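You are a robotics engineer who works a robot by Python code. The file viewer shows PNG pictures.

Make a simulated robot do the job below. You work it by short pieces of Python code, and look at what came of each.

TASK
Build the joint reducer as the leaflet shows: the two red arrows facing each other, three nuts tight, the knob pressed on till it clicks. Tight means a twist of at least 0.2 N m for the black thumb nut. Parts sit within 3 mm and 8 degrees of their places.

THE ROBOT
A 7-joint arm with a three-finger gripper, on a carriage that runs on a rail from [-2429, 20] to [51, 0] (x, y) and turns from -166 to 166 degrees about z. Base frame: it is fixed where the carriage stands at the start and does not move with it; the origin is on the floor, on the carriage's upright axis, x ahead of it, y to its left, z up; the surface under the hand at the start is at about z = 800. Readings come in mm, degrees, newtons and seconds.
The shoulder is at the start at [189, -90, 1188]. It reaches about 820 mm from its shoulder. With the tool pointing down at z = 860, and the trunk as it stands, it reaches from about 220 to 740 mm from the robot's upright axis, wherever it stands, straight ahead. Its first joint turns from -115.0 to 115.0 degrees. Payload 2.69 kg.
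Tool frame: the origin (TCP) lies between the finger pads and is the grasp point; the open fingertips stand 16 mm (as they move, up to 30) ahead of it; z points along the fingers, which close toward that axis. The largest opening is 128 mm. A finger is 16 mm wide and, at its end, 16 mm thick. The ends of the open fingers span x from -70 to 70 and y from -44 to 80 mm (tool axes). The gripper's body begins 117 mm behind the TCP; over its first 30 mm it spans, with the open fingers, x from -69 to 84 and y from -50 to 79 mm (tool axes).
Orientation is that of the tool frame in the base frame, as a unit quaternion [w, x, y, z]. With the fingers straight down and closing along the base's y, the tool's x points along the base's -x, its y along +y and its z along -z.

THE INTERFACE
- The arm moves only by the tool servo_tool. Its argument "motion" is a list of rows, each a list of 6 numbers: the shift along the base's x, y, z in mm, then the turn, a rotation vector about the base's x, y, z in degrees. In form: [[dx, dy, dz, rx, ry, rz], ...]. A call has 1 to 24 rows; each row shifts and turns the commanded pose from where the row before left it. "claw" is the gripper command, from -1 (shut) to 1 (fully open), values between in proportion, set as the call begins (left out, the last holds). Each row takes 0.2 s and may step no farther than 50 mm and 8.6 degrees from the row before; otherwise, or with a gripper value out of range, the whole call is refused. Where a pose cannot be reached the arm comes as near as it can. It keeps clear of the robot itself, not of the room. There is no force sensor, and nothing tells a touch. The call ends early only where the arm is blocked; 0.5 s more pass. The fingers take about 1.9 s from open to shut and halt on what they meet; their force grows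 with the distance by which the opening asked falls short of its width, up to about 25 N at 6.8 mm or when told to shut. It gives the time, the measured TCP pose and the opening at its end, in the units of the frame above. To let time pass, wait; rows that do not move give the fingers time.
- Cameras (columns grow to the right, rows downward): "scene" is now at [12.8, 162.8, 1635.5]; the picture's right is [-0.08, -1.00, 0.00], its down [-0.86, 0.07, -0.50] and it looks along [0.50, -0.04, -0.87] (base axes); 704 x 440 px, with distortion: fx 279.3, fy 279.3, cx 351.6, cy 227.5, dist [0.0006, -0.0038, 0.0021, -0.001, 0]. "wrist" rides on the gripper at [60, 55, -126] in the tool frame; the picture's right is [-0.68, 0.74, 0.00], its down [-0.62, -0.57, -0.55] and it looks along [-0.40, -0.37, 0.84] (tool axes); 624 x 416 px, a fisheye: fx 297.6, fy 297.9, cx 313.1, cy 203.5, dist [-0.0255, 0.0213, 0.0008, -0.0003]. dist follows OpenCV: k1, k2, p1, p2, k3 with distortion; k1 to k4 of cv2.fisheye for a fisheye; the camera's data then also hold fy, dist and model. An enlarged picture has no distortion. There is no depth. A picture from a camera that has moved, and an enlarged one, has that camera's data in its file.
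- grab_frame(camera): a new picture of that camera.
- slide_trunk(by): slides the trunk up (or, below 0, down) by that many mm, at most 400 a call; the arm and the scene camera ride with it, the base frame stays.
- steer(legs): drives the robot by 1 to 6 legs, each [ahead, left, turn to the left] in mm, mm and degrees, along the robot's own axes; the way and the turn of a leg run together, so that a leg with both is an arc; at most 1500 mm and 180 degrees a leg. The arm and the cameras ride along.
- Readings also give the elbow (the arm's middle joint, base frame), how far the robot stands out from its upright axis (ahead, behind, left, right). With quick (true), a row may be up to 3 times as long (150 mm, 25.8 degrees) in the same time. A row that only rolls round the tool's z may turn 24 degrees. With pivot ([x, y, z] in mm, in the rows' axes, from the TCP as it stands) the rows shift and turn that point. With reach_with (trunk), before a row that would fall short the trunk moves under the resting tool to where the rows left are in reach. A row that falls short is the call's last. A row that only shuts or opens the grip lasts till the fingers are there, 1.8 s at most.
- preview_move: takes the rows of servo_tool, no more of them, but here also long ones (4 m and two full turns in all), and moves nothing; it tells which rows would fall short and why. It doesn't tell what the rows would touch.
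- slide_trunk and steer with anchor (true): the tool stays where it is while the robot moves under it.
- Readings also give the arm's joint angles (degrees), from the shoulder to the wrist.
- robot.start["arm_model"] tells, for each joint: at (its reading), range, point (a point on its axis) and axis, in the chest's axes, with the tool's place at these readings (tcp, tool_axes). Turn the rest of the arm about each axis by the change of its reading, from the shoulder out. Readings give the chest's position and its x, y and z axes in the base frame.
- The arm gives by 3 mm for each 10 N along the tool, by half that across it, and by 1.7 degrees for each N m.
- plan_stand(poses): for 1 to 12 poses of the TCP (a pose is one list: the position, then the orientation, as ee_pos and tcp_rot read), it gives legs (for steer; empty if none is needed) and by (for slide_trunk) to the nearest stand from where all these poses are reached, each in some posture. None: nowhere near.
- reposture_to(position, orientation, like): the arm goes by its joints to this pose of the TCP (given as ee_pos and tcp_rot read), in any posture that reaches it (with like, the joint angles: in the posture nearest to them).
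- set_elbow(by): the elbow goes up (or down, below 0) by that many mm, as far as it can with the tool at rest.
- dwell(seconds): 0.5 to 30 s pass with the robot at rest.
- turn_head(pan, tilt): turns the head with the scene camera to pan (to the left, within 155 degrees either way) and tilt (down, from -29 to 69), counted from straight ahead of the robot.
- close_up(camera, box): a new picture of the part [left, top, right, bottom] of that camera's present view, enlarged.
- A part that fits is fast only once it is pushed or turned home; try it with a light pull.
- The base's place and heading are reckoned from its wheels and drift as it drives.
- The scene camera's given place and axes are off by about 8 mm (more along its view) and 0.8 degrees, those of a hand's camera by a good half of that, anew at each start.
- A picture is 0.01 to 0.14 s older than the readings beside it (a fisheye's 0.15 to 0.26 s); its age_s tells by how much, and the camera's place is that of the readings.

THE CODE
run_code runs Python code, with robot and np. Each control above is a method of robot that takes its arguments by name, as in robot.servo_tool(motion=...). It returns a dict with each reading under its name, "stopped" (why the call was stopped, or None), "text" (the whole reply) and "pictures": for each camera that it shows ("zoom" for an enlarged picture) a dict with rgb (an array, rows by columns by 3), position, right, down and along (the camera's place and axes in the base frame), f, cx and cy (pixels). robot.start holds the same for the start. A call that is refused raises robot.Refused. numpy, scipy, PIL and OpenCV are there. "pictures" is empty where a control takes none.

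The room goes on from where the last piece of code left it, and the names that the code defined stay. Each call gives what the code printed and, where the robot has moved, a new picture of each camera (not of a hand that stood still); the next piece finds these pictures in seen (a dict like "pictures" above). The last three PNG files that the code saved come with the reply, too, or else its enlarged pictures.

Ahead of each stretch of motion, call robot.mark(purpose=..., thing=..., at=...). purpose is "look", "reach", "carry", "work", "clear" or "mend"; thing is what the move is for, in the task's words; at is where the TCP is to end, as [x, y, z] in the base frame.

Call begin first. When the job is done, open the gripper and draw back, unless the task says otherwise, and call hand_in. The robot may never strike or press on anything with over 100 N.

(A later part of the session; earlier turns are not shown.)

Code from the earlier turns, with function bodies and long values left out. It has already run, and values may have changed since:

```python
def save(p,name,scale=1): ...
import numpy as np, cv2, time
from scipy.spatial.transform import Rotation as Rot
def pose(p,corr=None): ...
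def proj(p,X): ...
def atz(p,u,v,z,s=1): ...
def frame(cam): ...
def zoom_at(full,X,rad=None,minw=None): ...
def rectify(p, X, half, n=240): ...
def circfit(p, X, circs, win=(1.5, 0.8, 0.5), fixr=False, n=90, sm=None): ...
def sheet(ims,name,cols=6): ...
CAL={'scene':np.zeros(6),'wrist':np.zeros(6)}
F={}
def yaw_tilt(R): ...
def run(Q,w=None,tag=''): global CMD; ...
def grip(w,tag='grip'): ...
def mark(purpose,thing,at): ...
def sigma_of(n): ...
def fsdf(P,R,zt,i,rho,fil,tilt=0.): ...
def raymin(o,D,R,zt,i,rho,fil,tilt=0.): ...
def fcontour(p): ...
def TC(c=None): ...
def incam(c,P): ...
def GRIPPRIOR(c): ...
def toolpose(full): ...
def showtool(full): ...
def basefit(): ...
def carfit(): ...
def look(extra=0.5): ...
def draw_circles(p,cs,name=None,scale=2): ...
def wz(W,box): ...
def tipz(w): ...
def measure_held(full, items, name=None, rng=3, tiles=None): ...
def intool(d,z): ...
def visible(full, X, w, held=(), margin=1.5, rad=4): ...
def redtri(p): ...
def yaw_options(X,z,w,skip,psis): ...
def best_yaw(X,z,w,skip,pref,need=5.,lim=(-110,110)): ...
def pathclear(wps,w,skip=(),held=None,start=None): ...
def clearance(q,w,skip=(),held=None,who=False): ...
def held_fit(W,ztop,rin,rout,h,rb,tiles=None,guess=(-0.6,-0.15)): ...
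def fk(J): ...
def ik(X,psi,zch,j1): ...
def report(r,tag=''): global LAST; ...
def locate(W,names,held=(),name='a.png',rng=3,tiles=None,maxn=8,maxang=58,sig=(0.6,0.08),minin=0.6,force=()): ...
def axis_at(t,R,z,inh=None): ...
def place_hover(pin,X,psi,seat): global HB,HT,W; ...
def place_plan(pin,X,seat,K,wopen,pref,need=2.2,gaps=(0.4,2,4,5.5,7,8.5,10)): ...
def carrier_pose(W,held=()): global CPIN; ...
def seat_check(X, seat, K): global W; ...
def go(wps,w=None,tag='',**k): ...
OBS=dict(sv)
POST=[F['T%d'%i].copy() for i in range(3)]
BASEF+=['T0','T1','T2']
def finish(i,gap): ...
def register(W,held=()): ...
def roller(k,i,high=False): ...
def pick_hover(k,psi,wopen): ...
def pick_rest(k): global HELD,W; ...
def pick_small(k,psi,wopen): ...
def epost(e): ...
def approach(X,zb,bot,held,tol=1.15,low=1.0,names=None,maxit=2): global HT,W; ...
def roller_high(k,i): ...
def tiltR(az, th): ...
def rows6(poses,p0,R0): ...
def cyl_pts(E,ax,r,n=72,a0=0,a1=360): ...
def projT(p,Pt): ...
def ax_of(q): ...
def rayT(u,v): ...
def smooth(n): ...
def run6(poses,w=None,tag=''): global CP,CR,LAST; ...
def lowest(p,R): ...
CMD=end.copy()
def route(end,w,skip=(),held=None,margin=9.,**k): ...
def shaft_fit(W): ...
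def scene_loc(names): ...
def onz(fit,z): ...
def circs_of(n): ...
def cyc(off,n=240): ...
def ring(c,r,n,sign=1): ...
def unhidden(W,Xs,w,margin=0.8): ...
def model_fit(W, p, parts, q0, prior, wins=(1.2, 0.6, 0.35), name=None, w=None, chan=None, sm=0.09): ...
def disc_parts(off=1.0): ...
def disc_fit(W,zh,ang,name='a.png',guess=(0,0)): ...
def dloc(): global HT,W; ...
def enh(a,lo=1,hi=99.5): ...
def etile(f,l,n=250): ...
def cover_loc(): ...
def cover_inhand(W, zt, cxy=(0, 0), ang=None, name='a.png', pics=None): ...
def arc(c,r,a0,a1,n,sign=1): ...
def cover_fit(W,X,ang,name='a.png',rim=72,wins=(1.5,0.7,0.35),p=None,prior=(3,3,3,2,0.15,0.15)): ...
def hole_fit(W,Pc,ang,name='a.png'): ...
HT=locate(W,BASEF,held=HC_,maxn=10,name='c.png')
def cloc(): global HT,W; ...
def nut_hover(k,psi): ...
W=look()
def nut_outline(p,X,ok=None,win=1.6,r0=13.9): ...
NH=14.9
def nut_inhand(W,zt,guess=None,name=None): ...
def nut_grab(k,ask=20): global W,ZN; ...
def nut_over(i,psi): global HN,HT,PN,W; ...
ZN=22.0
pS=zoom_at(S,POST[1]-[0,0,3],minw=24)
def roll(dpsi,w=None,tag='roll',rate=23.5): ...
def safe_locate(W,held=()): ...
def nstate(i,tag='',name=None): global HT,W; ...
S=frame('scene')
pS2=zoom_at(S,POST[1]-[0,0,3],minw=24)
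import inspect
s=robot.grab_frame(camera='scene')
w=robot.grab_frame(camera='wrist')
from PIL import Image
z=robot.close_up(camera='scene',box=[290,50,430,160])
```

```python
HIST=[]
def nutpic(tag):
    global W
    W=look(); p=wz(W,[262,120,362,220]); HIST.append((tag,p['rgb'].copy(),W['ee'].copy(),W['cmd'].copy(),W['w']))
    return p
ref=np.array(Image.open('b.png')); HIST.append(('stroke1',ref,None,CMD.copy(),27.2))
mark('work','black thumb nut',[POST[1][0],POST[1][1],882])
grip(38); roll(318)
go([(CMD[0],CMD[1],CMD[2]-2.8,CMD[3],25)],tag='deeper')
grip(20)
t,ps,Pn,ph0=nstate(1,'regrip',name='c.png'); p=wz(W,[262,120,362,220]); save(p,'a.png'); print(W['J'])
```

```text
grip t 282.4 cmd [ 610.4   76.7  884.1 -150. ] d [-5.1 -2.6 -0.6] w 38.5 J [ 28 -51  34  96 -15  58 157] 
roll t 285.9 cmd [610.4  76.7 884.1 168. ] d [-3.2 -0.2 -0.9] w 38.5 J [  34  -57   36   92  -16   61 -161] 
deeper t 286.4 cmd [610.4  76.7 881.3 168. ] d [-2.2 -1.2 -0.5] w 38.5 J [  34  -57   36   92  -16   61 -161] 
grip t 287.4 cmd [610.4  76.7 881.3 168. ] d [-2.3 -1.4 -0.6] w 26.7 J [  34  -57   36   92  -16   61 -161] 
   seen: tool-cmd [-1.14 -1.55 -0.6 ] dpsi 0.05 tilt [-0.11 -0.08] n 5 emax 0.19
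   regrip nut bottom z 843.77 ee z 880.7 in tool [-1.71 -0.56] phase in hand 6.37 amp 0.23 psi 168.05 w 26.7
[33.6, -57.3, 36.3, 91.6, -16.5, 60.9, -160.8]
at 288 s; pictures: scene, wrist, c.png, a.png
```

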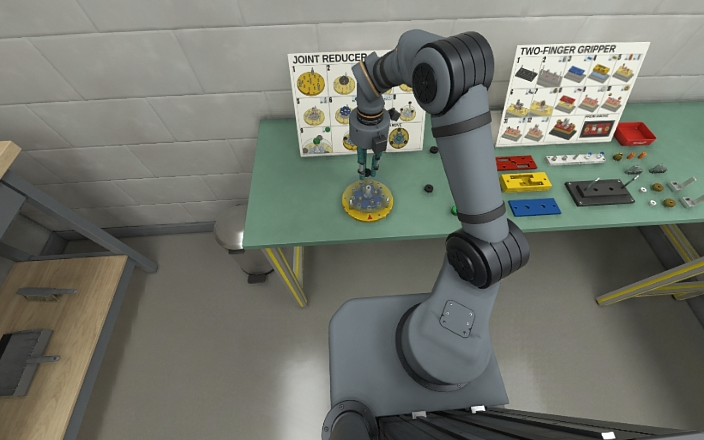

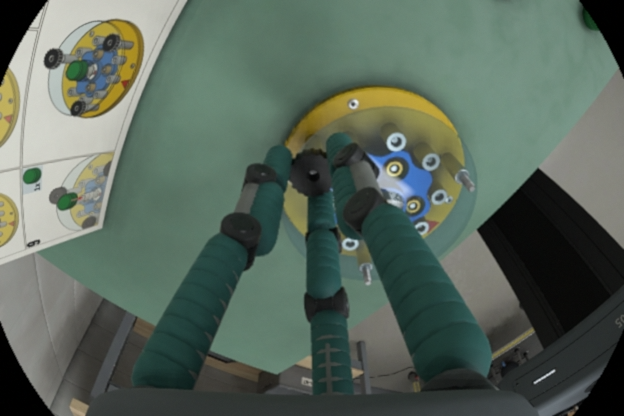

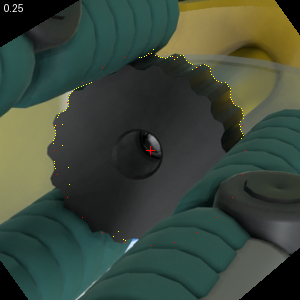

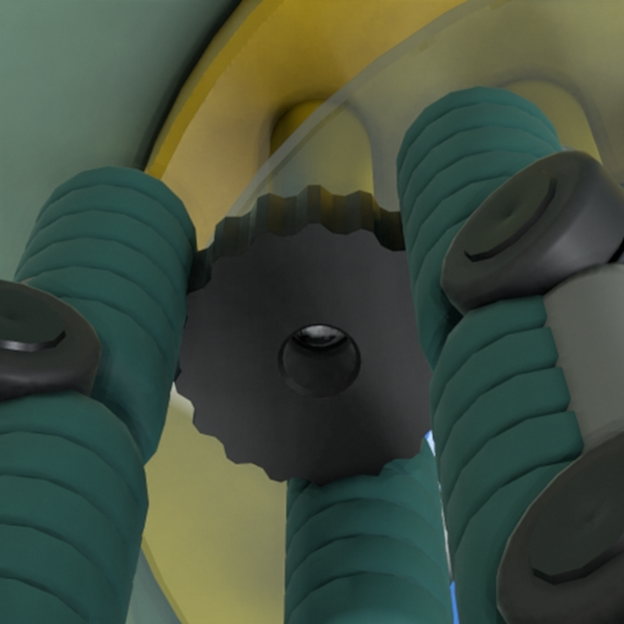

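```python
ZN=17.0; HN=[(14,ZN,ZN+NH)]
t,ps,R=HT
Pn,f=nut_inhand(W,ZN,name='c.png'); print(Pn,f['r'],f['inl'],'phase',(f['phase']-ps)%20,f['amp'])
HIST.append(('regrip2',p['rgb'].copy(),W['ee'].copy(),CMD.copy(),W['w']))
roll(-318)
t,ps,Pn,ph1=nstate(1,'stroke2',name='b.png'); p=wz(W,[262,120,362,220]); save(p,'a.png'); HIST.append(('stroke2',p['rgb'].copy(),W['ee'].copy(),CMD.copy(),W['w'])); print(W['J'])
```

```text
[-0.82 -0.43 17.  ] [13.62] 0.2833333333333333 phase 19.397593154440614 0.5075517071056097
roll t 291.4 cmd [ 610.4   76.7  881.3 -150. ] d [-2.8 -1.1 -1.6] w 26.7 J [ 28 -51  34  96 -15  58 157] 
   stroke2 nut bottom z 847.70 ee z 879.7 in tool [0.05 0.21] phase in hand 3.80 amp 0.17 psi -150.40 w 26.7
[28.2, -50.6, 34.3, 96.2, -15.5, 57.6, 157.5]
at 292 s; pictures: scene, wrist, c.png, b.png, a.png
```

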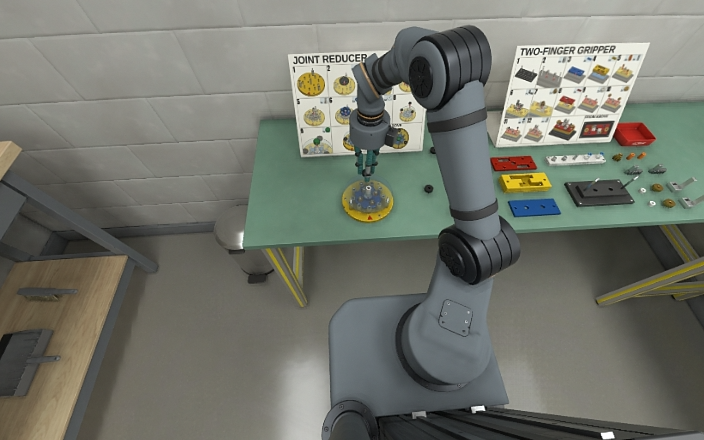

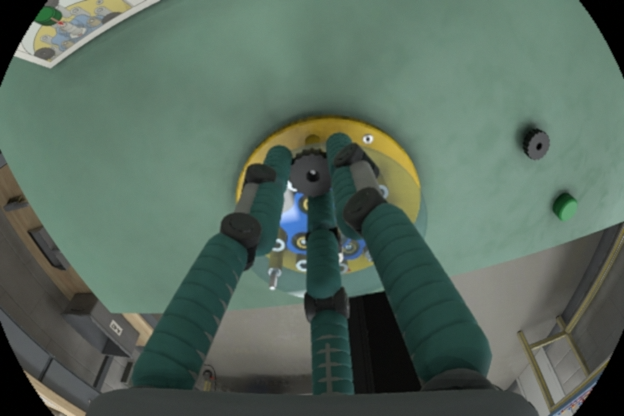

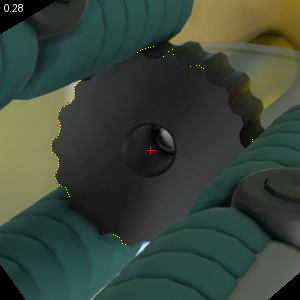

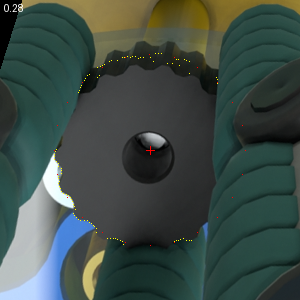

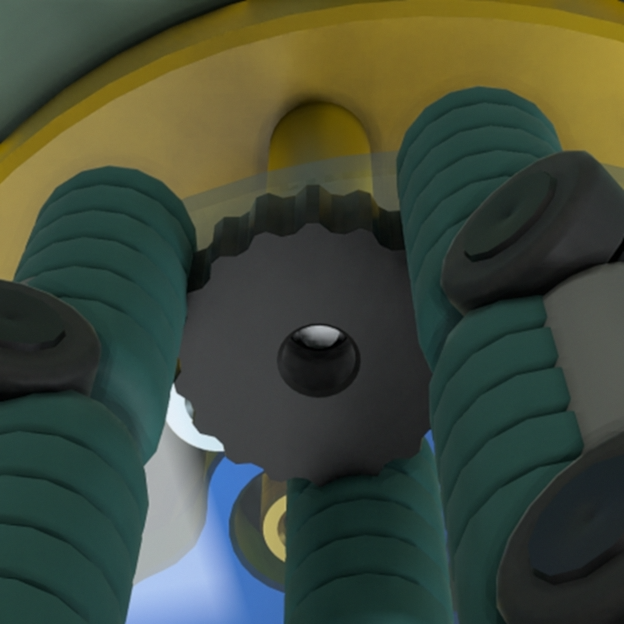

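```python
def cmpH(idx,name='a.png',box=(160,170,460,500)):
    ims=[HIST[i][1][box[1]:box[3],box[0]:box[2]] for i in idx]
    im=np.concatenate(ims,1).astype(float); im=(255*(im/255)**0.6).astype(np.uint8)
    I=Image.fromarray(im); I=I.resize((int(I.width*1.4),int(I.height*1.4)),Image.LANCZOS)
    from PIL import ImageDraw
    d=ImageDraw.Draw(I)
    for j,i in enumerate(idx): d.text((j*(box[2]-box[0])*1.4+4,4),HIST[i][0],fill=(255,255,0))
    I.save(name)
grip(38); roll(318); grip(20); nutpic('regrip3'); print(W['ee'])
roll(-318); nutpic('stroke3'); print(W['ee'])
cmpH([-3,-2,-1])
```

```text
grip t 292.6 cmd [ 610.4   76.7  881.3 -150. ] d [-1.3 -2.7 -1. ] w 38.6 J [ 28 -51  34  96 -16  58 157] 
roll t 296.1 cmd [610.4  76.7 881.3 168. ] d [-3.3 -2.6 -1. ] w 38.6 J [  35  -59   37   91  -16   61 -160] 
grip t 297.2 cmd [610.4  76.7 881.3 168. ] d [-3.3 -2.6 -1. ] w 26.8 J [  35  -59   37   91  -16   61 -160] 
[607.1  74.1 880.3]
roll t 301.1 cmd [ 610.4   76.7  881.3 -150. ] d [-1.5 -1.5 -0.6] w 26.8 J [ 29 -52  35  95 -16  58 157] 
[608.9  75.2 880.7]
at 302 s; pictures: scene, wrist, a.png
```

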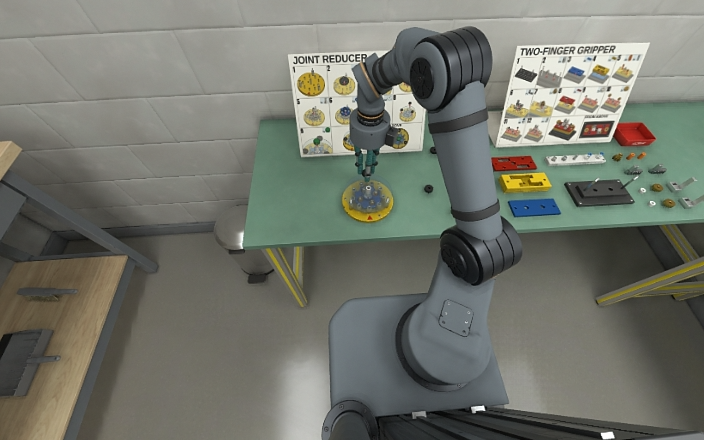

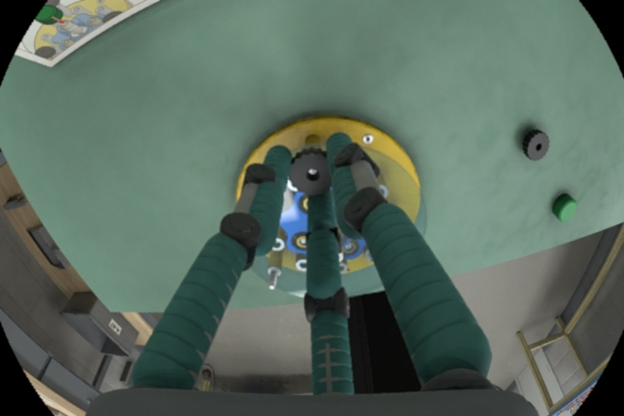

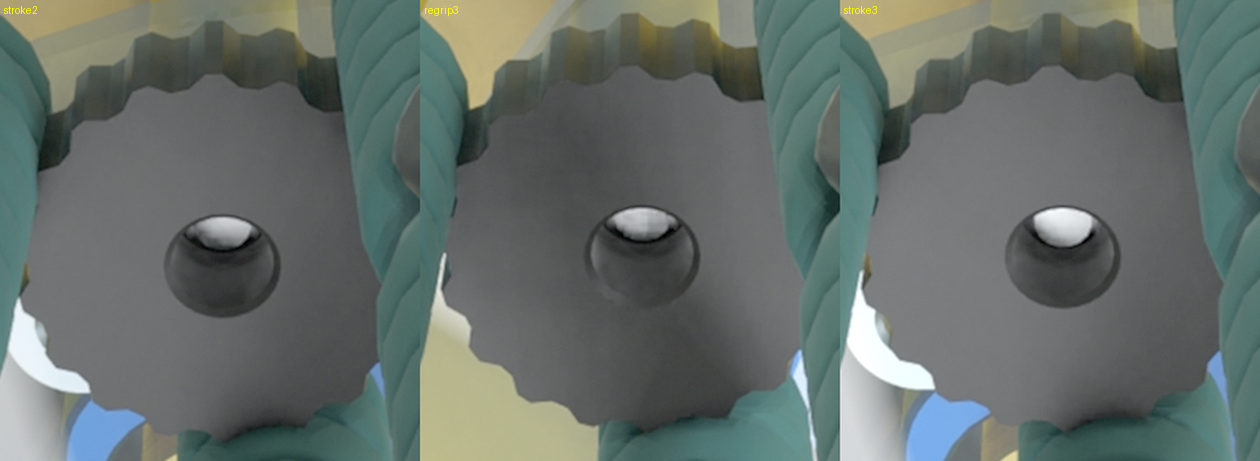

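```python
grip(38); roll(318); grip(20); nutpic('regrip4'); print(W['ee'])
roll(-159); nutpic('stroke4a'); print(W['ee'])
cmpH([-3,-2,-1])
```

```text
grip t 302.4 cmd [ 610.4   76.7  881.3 -150. ] d [-2.4 -2.3 -0.5] w 37.4 J [ 30 -52  35  95 -16  58 157] 
roll t 306.1 cmd [610.4  76.7 881.3 168. ] d [-2.2 -0.8 -1. ] w 37.4 J [  33  -57   36   92  -16   61 -161] 
grip t 307.2 cmd [610.4  76.7 881.3 168. ] d [-1.4 -1.4 -0.7] w 26.9 J [  33  -57   36   92  -16   61 -161] 
[609.   75.3 880.6]
roll t 309.7 cmd [610.4  76.7 881.3   9. ] d [-1.6 -1.2 -1.1] w 26.9 J [ 32 -56  36  93 -16  60  -2] 
[608.8  75.5 880.2]
at 310 s; pictures: scene, wrist, a.png
```

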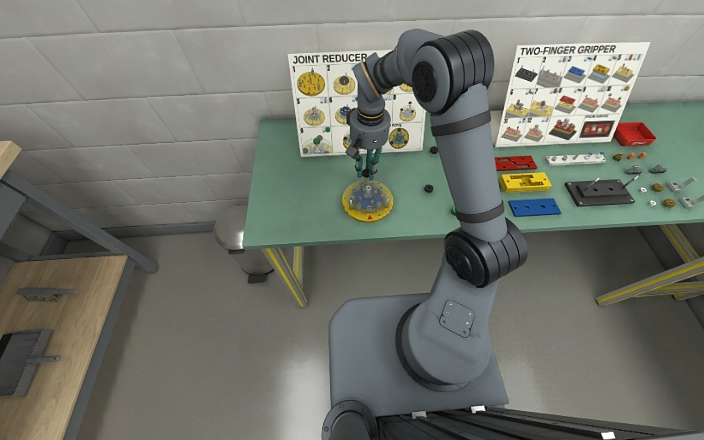

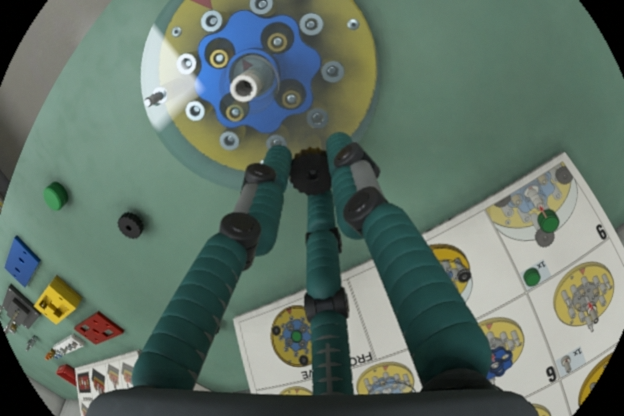

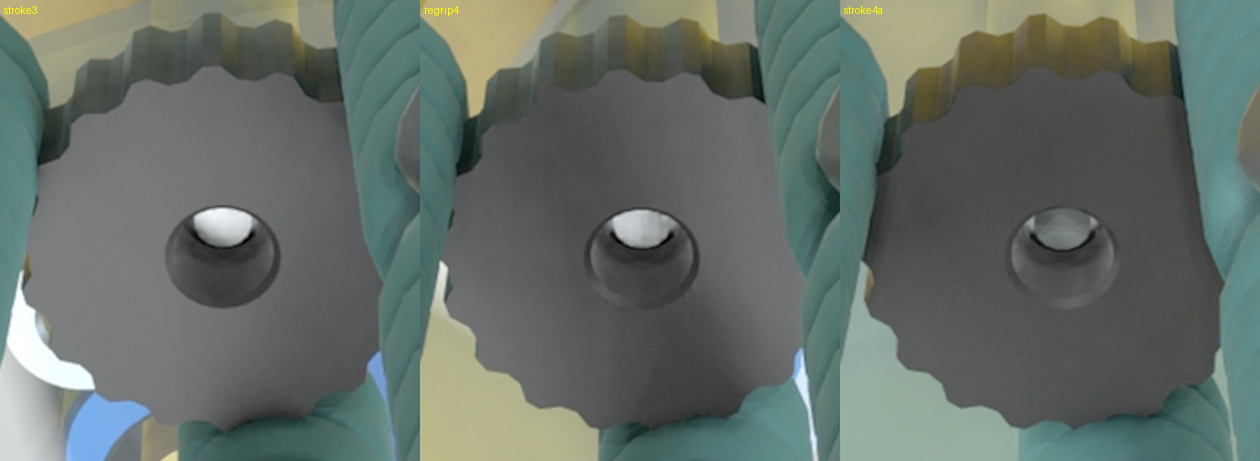

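```python
roll(-150); nutpic('stroke4b'); print(W['ee'])
cmpH([-3,-2,-1])
z=robot.close_up(camera='scene',box=[350,160,386,196]); save(z['pictures']['zoom'],'b.png')
```

```text
roll t 312.7 cmd [ 610.4   76.7  881.3 -141. ] d [-1.4 -1.5 -1.8] w 26.9 J [ 28 -51  35  96 -16  58 148] 
[609.   75.2 879.5]
at 313 s; pictures: scene, wrist, a.png, b.png
```

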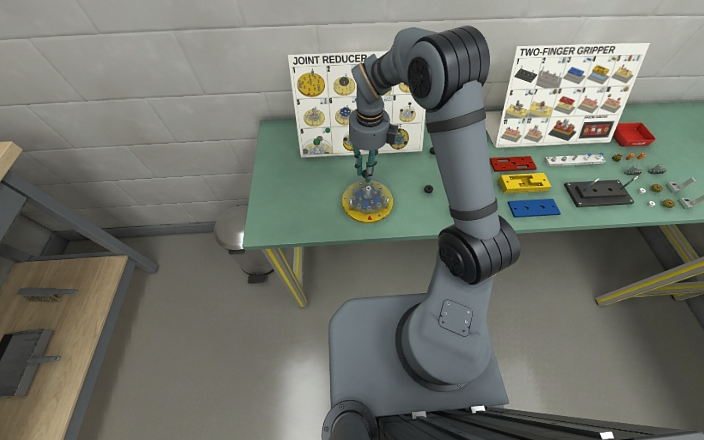

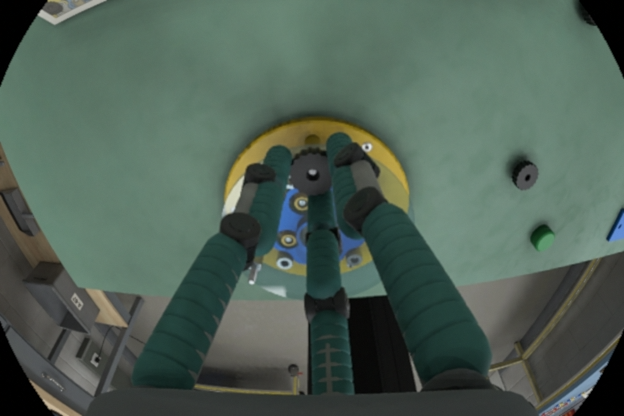

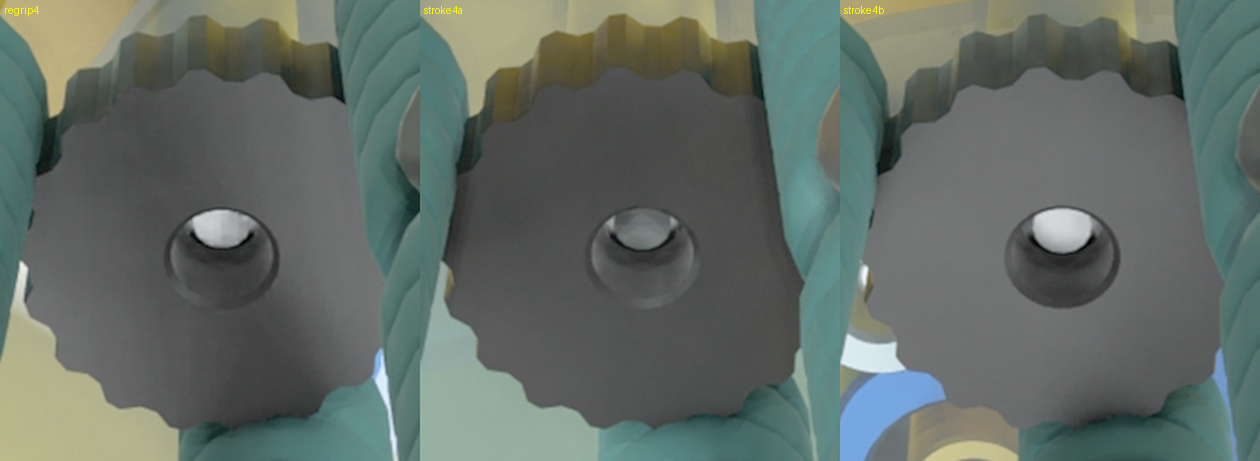

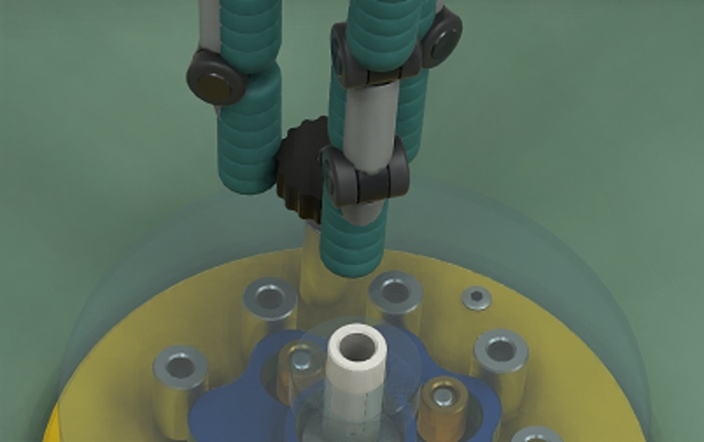

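```python
grip(38); roll(309); grip(20); nutpic('regrip5'); print(W['ee'])
roll(-110); nutpic('stroke5a'); print(W['ee'])
cmpH([-3,-2,-1])
```

```text
grip t 314.6 cmd [ 610.4   76.7  881.3 -141. ] d [-3.  -1.9 -0.9] w 38.0 J [ 28 -51  35  96 -15  58 148] 
roll t 318.0 cmd [610.4  76.7 881.3 168. ] d [-3.4 -1.7 -0.6] w 38.0 J [  34  -58   37   91  -16   61 -161] 
grip t 319.2 cmd [610.4  76.7 881.3 168. ] d [-3.4 -1.7 -0.8] w 27.2 J [  34  -58   37   91  -16   61 -161] 
[607.   75.  880.5]
roll t 321.3 cmd [610.4  76.7 881.3  58. ] d [-3.2 -1.8 -1.1] w 27.2 J [ 32 -56  36  93 -16  60 -50] 
[607.2  74.9 880.2]
at 322 s; pictures: scene, wrist, a.png
```

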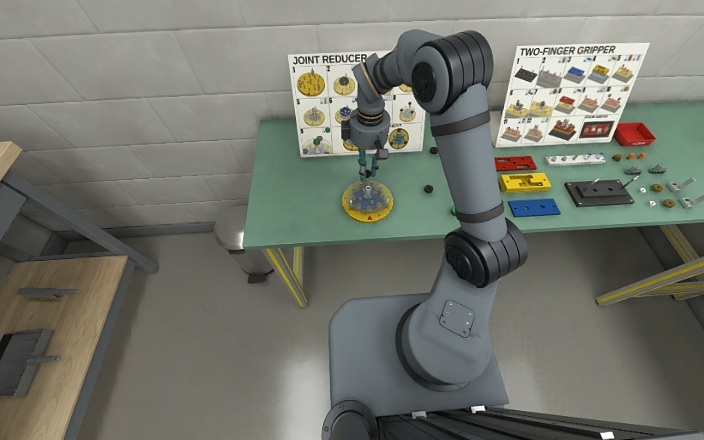

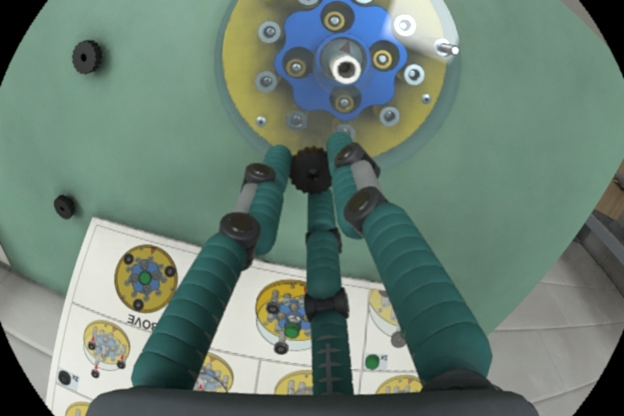

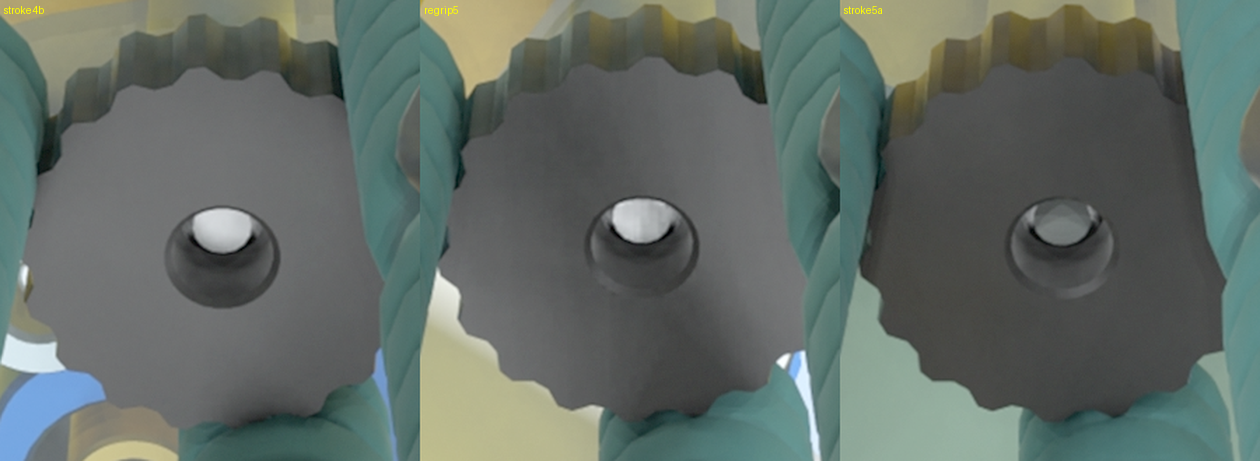

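```python
roll(-110); nutpic('stroke5b'); print(W['ee'])
cmpH([-3,-2,-1])
```

```text
roll t 323.5 cmd [610.4  76.7 881.3 -52. ] d [-3.4 -1.9 -1.4] w 27.2 J [ 30 -53  35  95 -16  58  60] 
[607.   74.8 879.9]
at 324 s; pictures: scene, wrist, a.png
```

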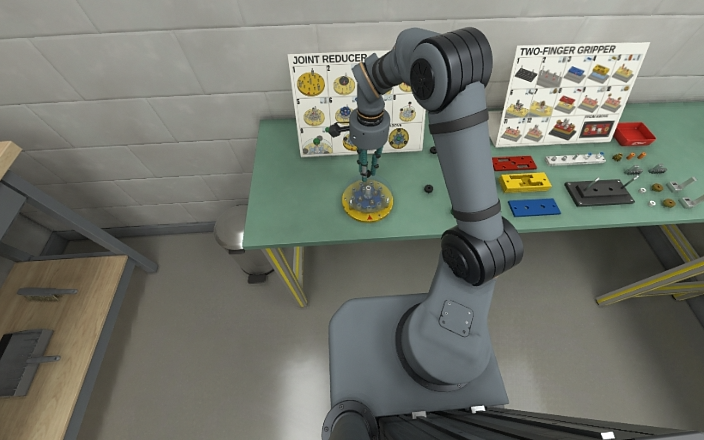

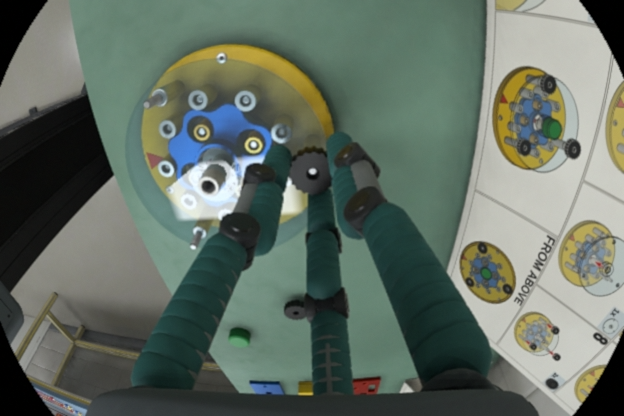

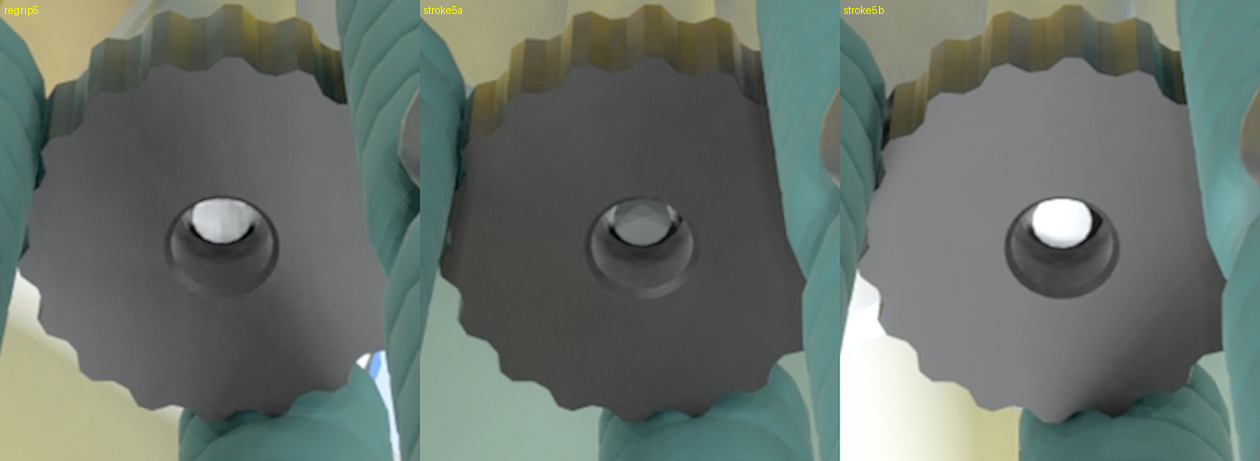

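```python
HT=locate(W,BASEF,held=[(14,19,34)],maxn=8,name=None,maxang=60); t,ps,R=HT; print(t,ps,W['used'])
p=wz(W,[285,140,340,200]); save(p,'a.png')
# hole centre and stud tip in rectified views
for zt in (862,861,860):
    pass
z=robot.close_up(camera='scene',box=[350,160,386,196]); save(z['pictures']['zoom'],'b.png')
p2=wz(W,[130,70,190,130]); save(p2,'c.png')
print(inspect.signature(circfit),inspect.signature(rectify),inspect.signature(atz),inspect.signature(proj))
print({k:(v if not hasattr(v,'shape') or v.size<10 else v.shape) for k,v in p.items() if k!='pose'})
```

```text
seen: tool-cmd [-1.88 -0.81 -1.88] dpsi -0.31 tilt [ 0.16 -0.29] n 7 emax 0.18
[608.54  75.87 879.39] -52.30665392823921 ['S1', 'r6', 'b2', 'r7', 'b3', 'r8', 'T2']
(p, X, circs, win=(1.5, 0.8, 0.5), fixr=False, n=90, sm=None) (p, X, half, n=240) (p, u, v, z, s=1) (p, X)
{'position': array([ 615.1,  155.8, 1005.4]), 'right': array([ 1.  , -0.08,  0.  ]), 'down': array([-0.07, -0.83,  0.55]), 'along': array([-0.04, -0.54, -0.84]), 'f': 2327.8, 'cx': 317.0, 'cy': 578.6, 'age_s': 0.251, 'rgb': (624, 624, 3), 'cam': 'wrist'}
at 324 s; pictures: a.png, b.png, c.png
```

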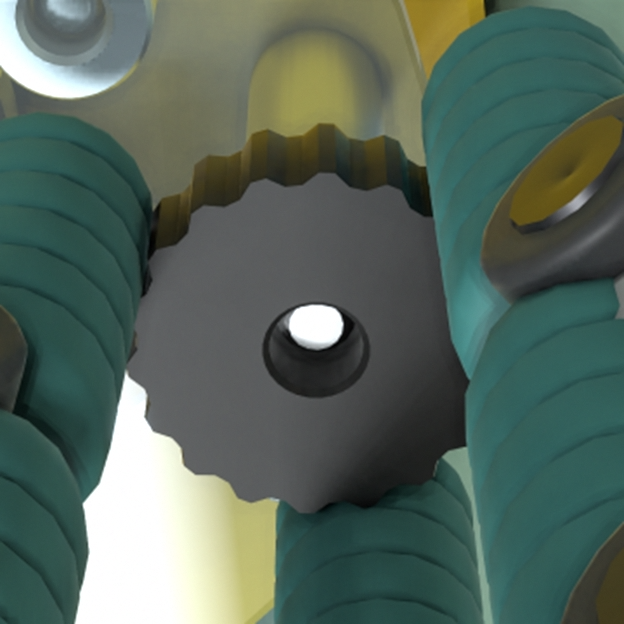

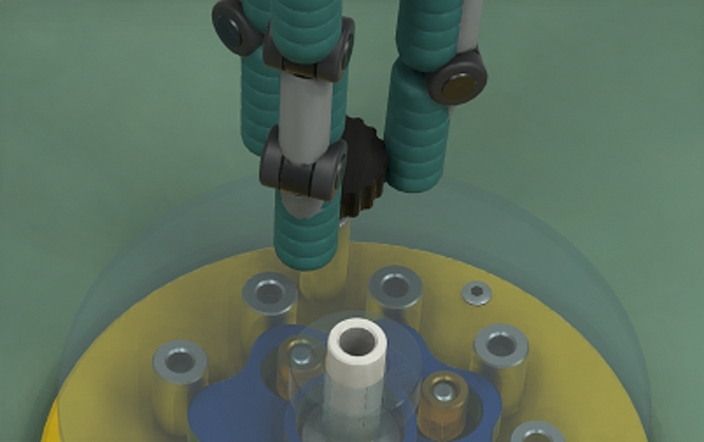

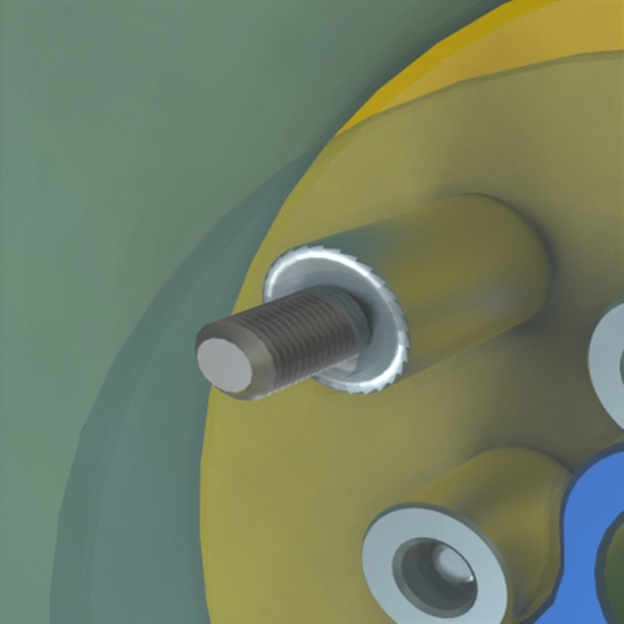

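```python
def z_on_axis(p,u,v,xy):
    zs=np.arange(835,875,0.05); P=np.array([atz(p,u,v,z) for z in zs]); d=np.linalg.norm(P[:,:2]-xy,axis=1); i=d.argmin(); return round(zs[i],2),round(d[i],2)
print('hole',z_on_axis(p,316,349,POST[1][:2]),'tip',z_on_axis(p,316,327,POST[1][:2]))
print('knurl top/bottom',atz(p,326,173,860.3),[ (z,atz(p,326,124,z)) for z in (850,851,852)])
print('T2 tip',z_on_axis(p2,224,364,POST[2][:2]),'shoulder',z_on_axis(p2,337,320,POST[2][:2]))
print(POST)
# N1 from the earlier side view
pn=zoom_at(W,np.r_[F['N1'][:2],806],minw=40); save(pn,'a.png')
s=frame('scene'); pn2=zoom_at(s,np.r_[F['N1'][:2],806],minw=20); save(pn2,'b.png')
```

```text
hole (np.float64(860.8), np.float64(0.02)) tip (np.float64(857.25), np.float64(0.03))
knurl top/bottom [610.55  88.99 860.3 ] [(850, array([610.57,  88.43, 850.  ])), (851, array([610.6 ,  88.83, 851.  ])), (852, array([610.62,  89.24, 852.  ]))]
T2 tip (np.float64(856.9), np.float64(0.03)) shoulder (np.float64(839.6), np.float64(0.03))
[array([515.21,  22.44, 857.2 ]), array([608.7 ,  75.58, 857.2 ]), array([515.86, 129.91, 857.2 ])]
at 324 s; pictures: a.png, b.png
```

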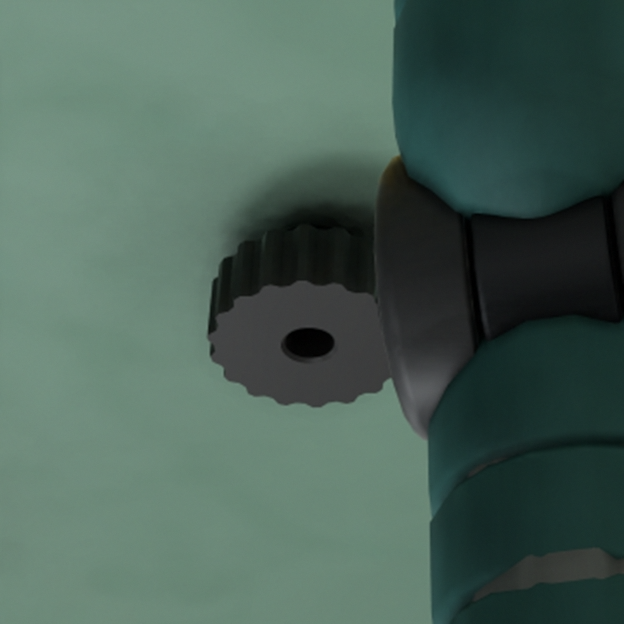

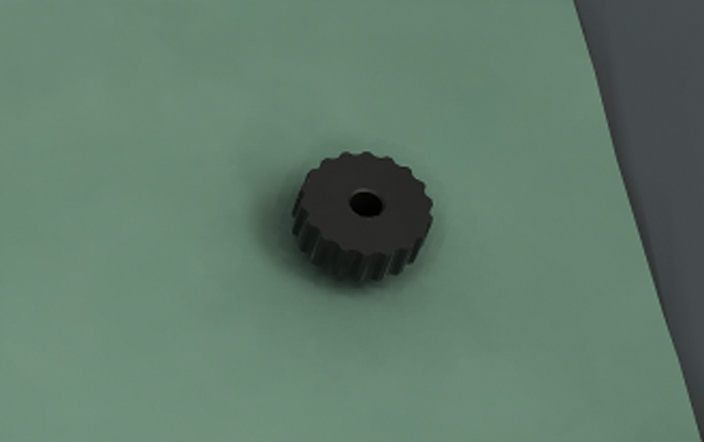

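```python
roll(-90); nutpic('stroke5c'); print(W['ee'])
cmpH([-3,-2,-1])
```

```text
roll t 325.3 cmd [ 610.4   76.7  881.3 -142. ] d [-3.1 -2.  -2.7] w 26.8 J [ 28 -51  35  96 -16  58 148] 
[607.3  74.6 878.5]
at 326 s; pictures: scene, wrist, a.png
```

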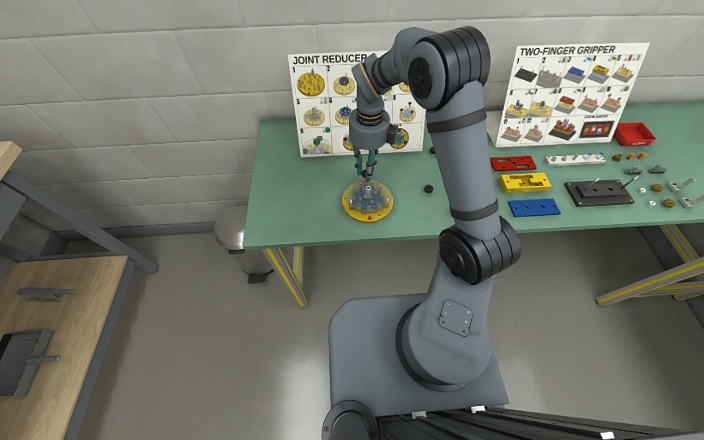

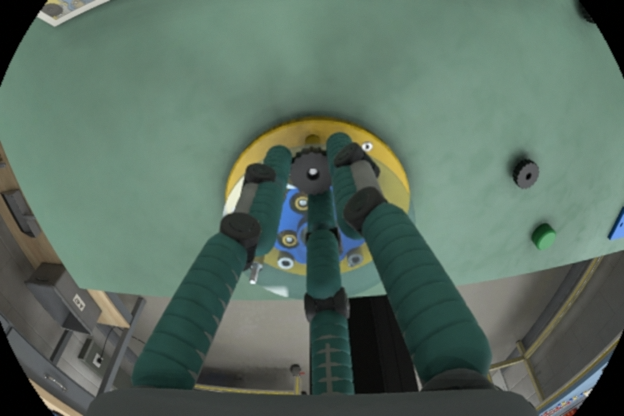

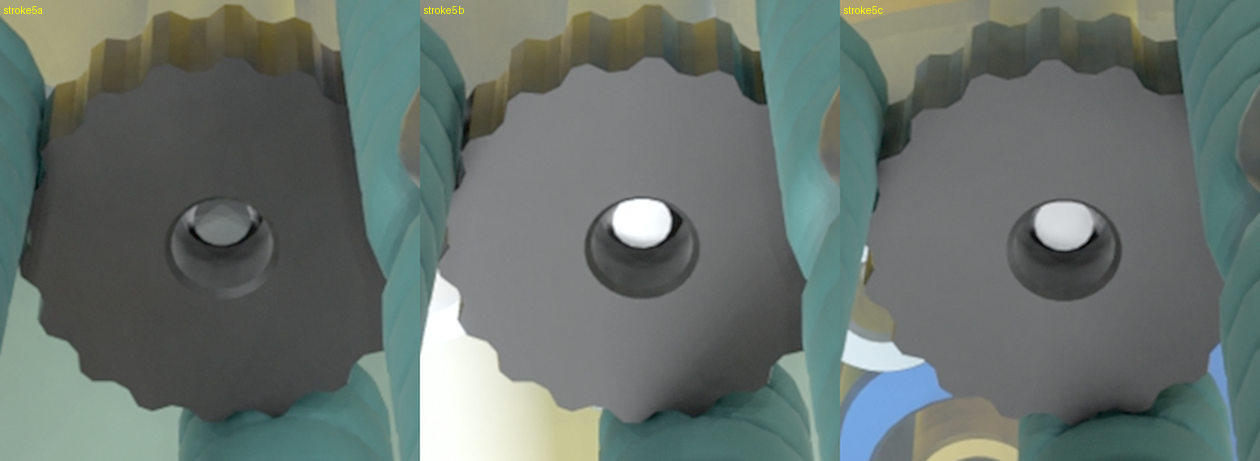

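```python
def yawread():
    r=robot.dwell(seconds=0.5); q=r['tcp_rot']; R=Rot.from_quat([q[1],q[2],q[3],q[0]]).as_matrix(); return yaw_tilt(R)[0],r['joint angles'][6]
Wa=W; print('yaw',yaw_tilt(toolpose(W)[1])[0] if 'pose' in W else None,W['J'])
Q=np.array([np.r_[CMD[:3],CMD[3]-a] for a in (3.4,6.7,10)]); r=run(Q,None,'snug')
q=r['tcp_rot']; print('yaw read',yaw_tilt(Rot.from_quat([q[1],q[2],q[3],q[0]]).as_matrix())[0],CMD[3])
nutpic('snug'); print(W['ee'],W['J'])
cmpH([-3,-2,-1])
```

```text
yaw None [28.6, -51.1, 34.8, 95.5, -15.7, 58.3, 148.7]
snug t 326.6 cmd [ 610.4   76.7  881.3 -152. ] d [-3.3 -2.1 -2.8] w 27.6 J [ 28 -51  34  96 -16  57 159] 
yaw read -151.7607941337302 -152.0000000000001
[607.   74.6 878.5] [28.2, -50.8, 34.3, 96.4, -15.6, 57.3, 159.4]
at 327 s; pictures: scene, wrist, a.png
```

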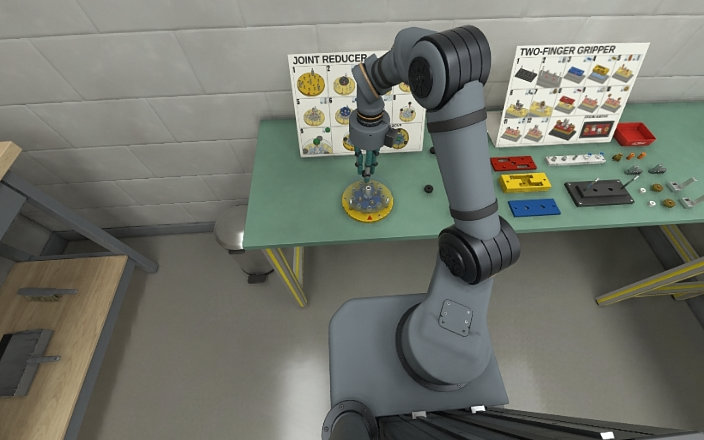

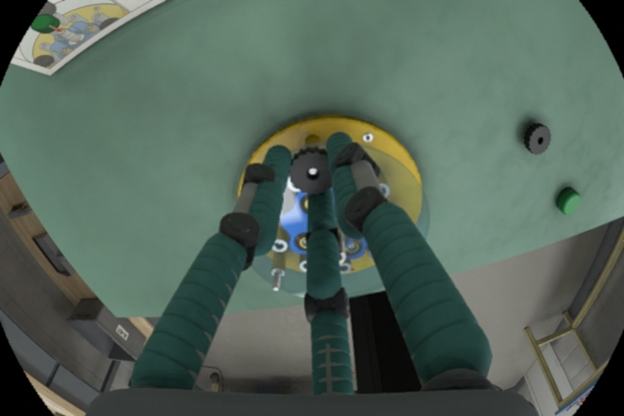

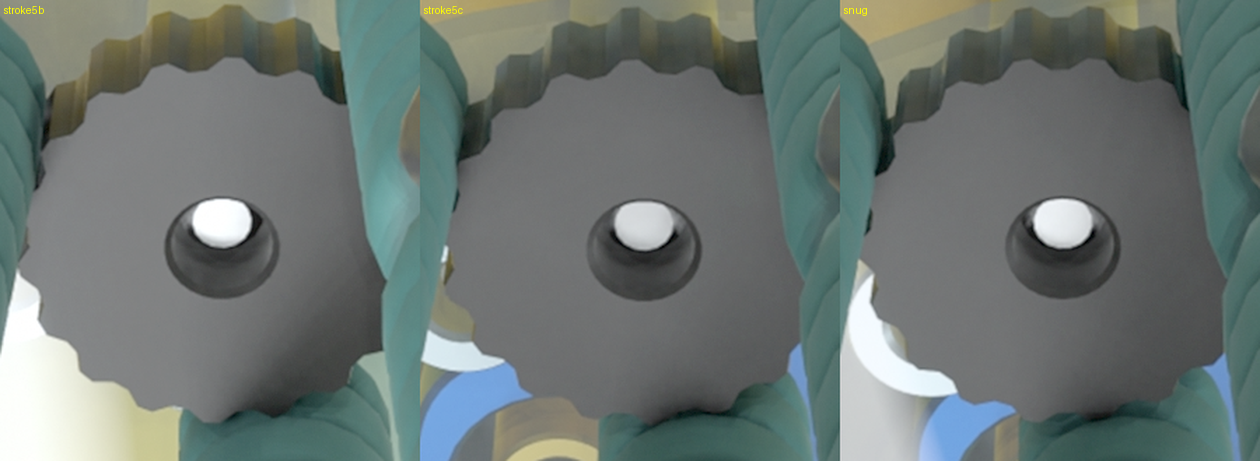

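```python
def yawof(r):
    q=r['tcp_rot']; return yaw_tilt(Rot.from_quat([q[1],q[2],q[3],q[0]]).as_matrix())[0]
Wb=W; pb=wz(W,[420,60,620,260])
y0=yawof(r)
mark('clear','black thumb nut',[POST[1][0],POST[1][1],882])
r=grip(40); W=look(); 
print('yaw loaded',y0, 'J',Wb['J'],W['J'])
try: print('yaw free',yawof(r))
except Exception as e: print(e)
pa=wz(W,[420,60,620,260])
print({k:np.round(v,1) for k,v in OBS.items()})
print(F)
save(pb,'a.png'); save(pa,'b.png')
```

```text
grip t 327.9 cmd [ 610.4   76.7  881.3 -152. ] d [-3.4 -2.1 -2.8] w 40.0 J [ 28 -50  35  96 -16  58 159] 
yaw loaded -151.7607941337302 J [28.2, -50.8, 34.3, 96.4, -15.6, 57.3, 159.4] [27.9, -50.3, 34.6, 95.8, -15.5, 58.2, 158.7]
yaw free -151.98311303990337
{'base': array([546.8,  76. ,  76.5, 810.2]), 'carrier': array([547.1,  75.6,  34.5, 818.3]), 'PC': array([546.8,  76. ,   7. , 867.3]), 'K': array([ 487.2, -187.3,   15. ,  815. ]), 'P0': array([500.7,  76.3,   7. , 832.2]), 'P1': array([511.4,  46.6,   7. , 832.2]), 'P2': array([538.5,  30.7,   7. , 832.2]), 'P3': array([569.6,  35.9,   7. , 832.2]), 'P4': array([590. ,  59.9,   7. , 832.2]), 'P5': array([590.2,  91.5,   7. , 832.2]), 'P6': array([570.1, 115.8,   7. , 832.2]), 'P7': array([539. , 121.4,   7. , 832.2]), 'P8': array([511.6, 105.8,   7. , 832.2]), 'CP0': array([523. ,  65.8,   6. , 832.3]), 'CP1': array([556.9,  51.5,   6. , 832.3]), 'CP2': array([570.7,  85.3,   6. , 832.3]), 'CP3': array([536.9,  99.8,   6. , 832.3]), 'post0': array([515.2,  22.4,   6. , 840.5]), 'stud0': array([515.2,  22.4,   3. , 857.3]), 'N1': array([ 573.6, -121. ,   15. ,  814. ]), 'post1': array([608.7,  75.6,   6. , 840.5]), 'stud1': array([608.7,  75.6,   3. , 857.3]), 'N2': array([ 737.5, -174.9,   15. ,  814. ]), 'post2': array([515.9, 129.9,   6. , 840.5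]), 'stud2': array([515.9, 129.9,   3. , 857.3]), 'cam': array([543.8,  76. ,  13. , 832.6]), 'DH': array([543.8,  76. ,  16.5, 838.3]), 'disc': array([543.8,  76. ,  42. , 828.3]), 'cover': array([546.8,  76. ,  72. , 847.3]), 'covhub': array([546.8,  76. ,  16. , 857.3])}
{'R1': array([ 431.44, -176.41,  820.21]), 'R2': array([ 670.97, -245.51,  820.21]), 'R3': array([ 646.86, -162.56,  820.2 ]), 'R4': array([632.42,  11.71, 820.21]), 'R5': array([611.59, -46.62, 820.21]), 'R6': array([517.3 , -24.96, 820.21]), 'R7': array([469.23, -59.82, 820.21]), 'R8': array([448.83,  20.16, 820.21]), 'R9': array([467.49, 141.53, 820.21]), 'B1': array([544.93, -74.3 , 812.13]), 'B2': array([511.47, -68.33, 812.13]), 'B3': array([ 474.91, -112.  ,  812.13]), 'B4': array([663.27, 239.72, 812.13]), 'N1': array([ 573.55, -120.95,  812.88]), 'N2': array([ 737.5 , -174.9 ,  812.88]), 'N3': array([684.4 ,  60.98, 812.88]), 'K': array([ 487.22, -187.26,  812.86]), 'S1': array([553.23, 144.71, 810.93]), 'S2': array([484.08,  47.17, 810.93]), 'S3': array([603.2 ,  35.89, 810.93]), 'PC': array([546.74,  75.98, 847.52]), 'SH': array([473.84, 328.53, 846.24]), 'CC': array([493.06, 245.19, 805.5 ]), 'DH': array([669.88, 160.47, 818.2 ]), 'P0': array([500.71,  76.3 , 827.56]), 'P1': array([511.35,  46.6 , 827.56]), 'P2': array([538.49,  30.68, 827.56]), 'P3': array([569.58,  35.93, 827.56]), 'P4': array([590.01,  59.92, 827.56]), 'P5': array([590.19,  91.5 , 827.56]), 'P6': array([570.1 , 115.78, 827.56]), 'P7': array([539.  , 121.39, 827.56]), 'P8': array([511.64, 105.81, 827.56]), 'CP0': array([468.92, 241.54, 815.95]), 'CP1': array([498.71, 219.55, 815.95]), 'CP2': array([520.49, 249.21, 815.95]), 'CP3': array([490.92, 271.19, 815.95]), 'CH0': array([481.84, 229.89, 805.5 ]), 'CH1': array([508.4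 , 233.87, 805.5 ]), 'CH2': array([504.38, 260.47, 805.5 ]), 'CH3': array([477.84, 256.49, 805.5 ]), 'COV': array([648.66, 349.02, 804.  ]), 'Q0': array([553.8 ,  93.69, 815.93]), 'Q1': array([539.09,  58.66, 815.93]), 'T0': array([515.21,  22.44, 857.2 ]), 'T1': array([608.7 ,  75.58, 857.2 ]), 'T2': array([515.86, 129.91, 857.2 ]), 'b0': array([522.78,  65.33, 832.3 ]), 'b1': array([556.55,  51.61, 832.3 ]), 'b2': array([570.53,  85.67, 832.3 ]), 'b3': array([536.68,  99.34, 832.3 ]), 'r7': array([538.97, 121.73, 832.2 ]), 'r3': array([569.55,  35.72, 832.2 ]), 'r1': array([511.3 ,  46.81, 832.2 ]), 'r0': array([500.46,  76.2 , 832.2 ]), 'r5': array([589.9 ,  91.77, 832.2 ]), 'r6': array([570.35, 116.02, 832.2 ]), 'r8': array([511.35, 105.73, 832.2 ]), 'r4': array([590.01,  59.92, 832.2 ]), 'r2': array([538.35,  30.68, 832.2 ])}
at 328 s; pictures: scene, wrist, a.png, b.png
```

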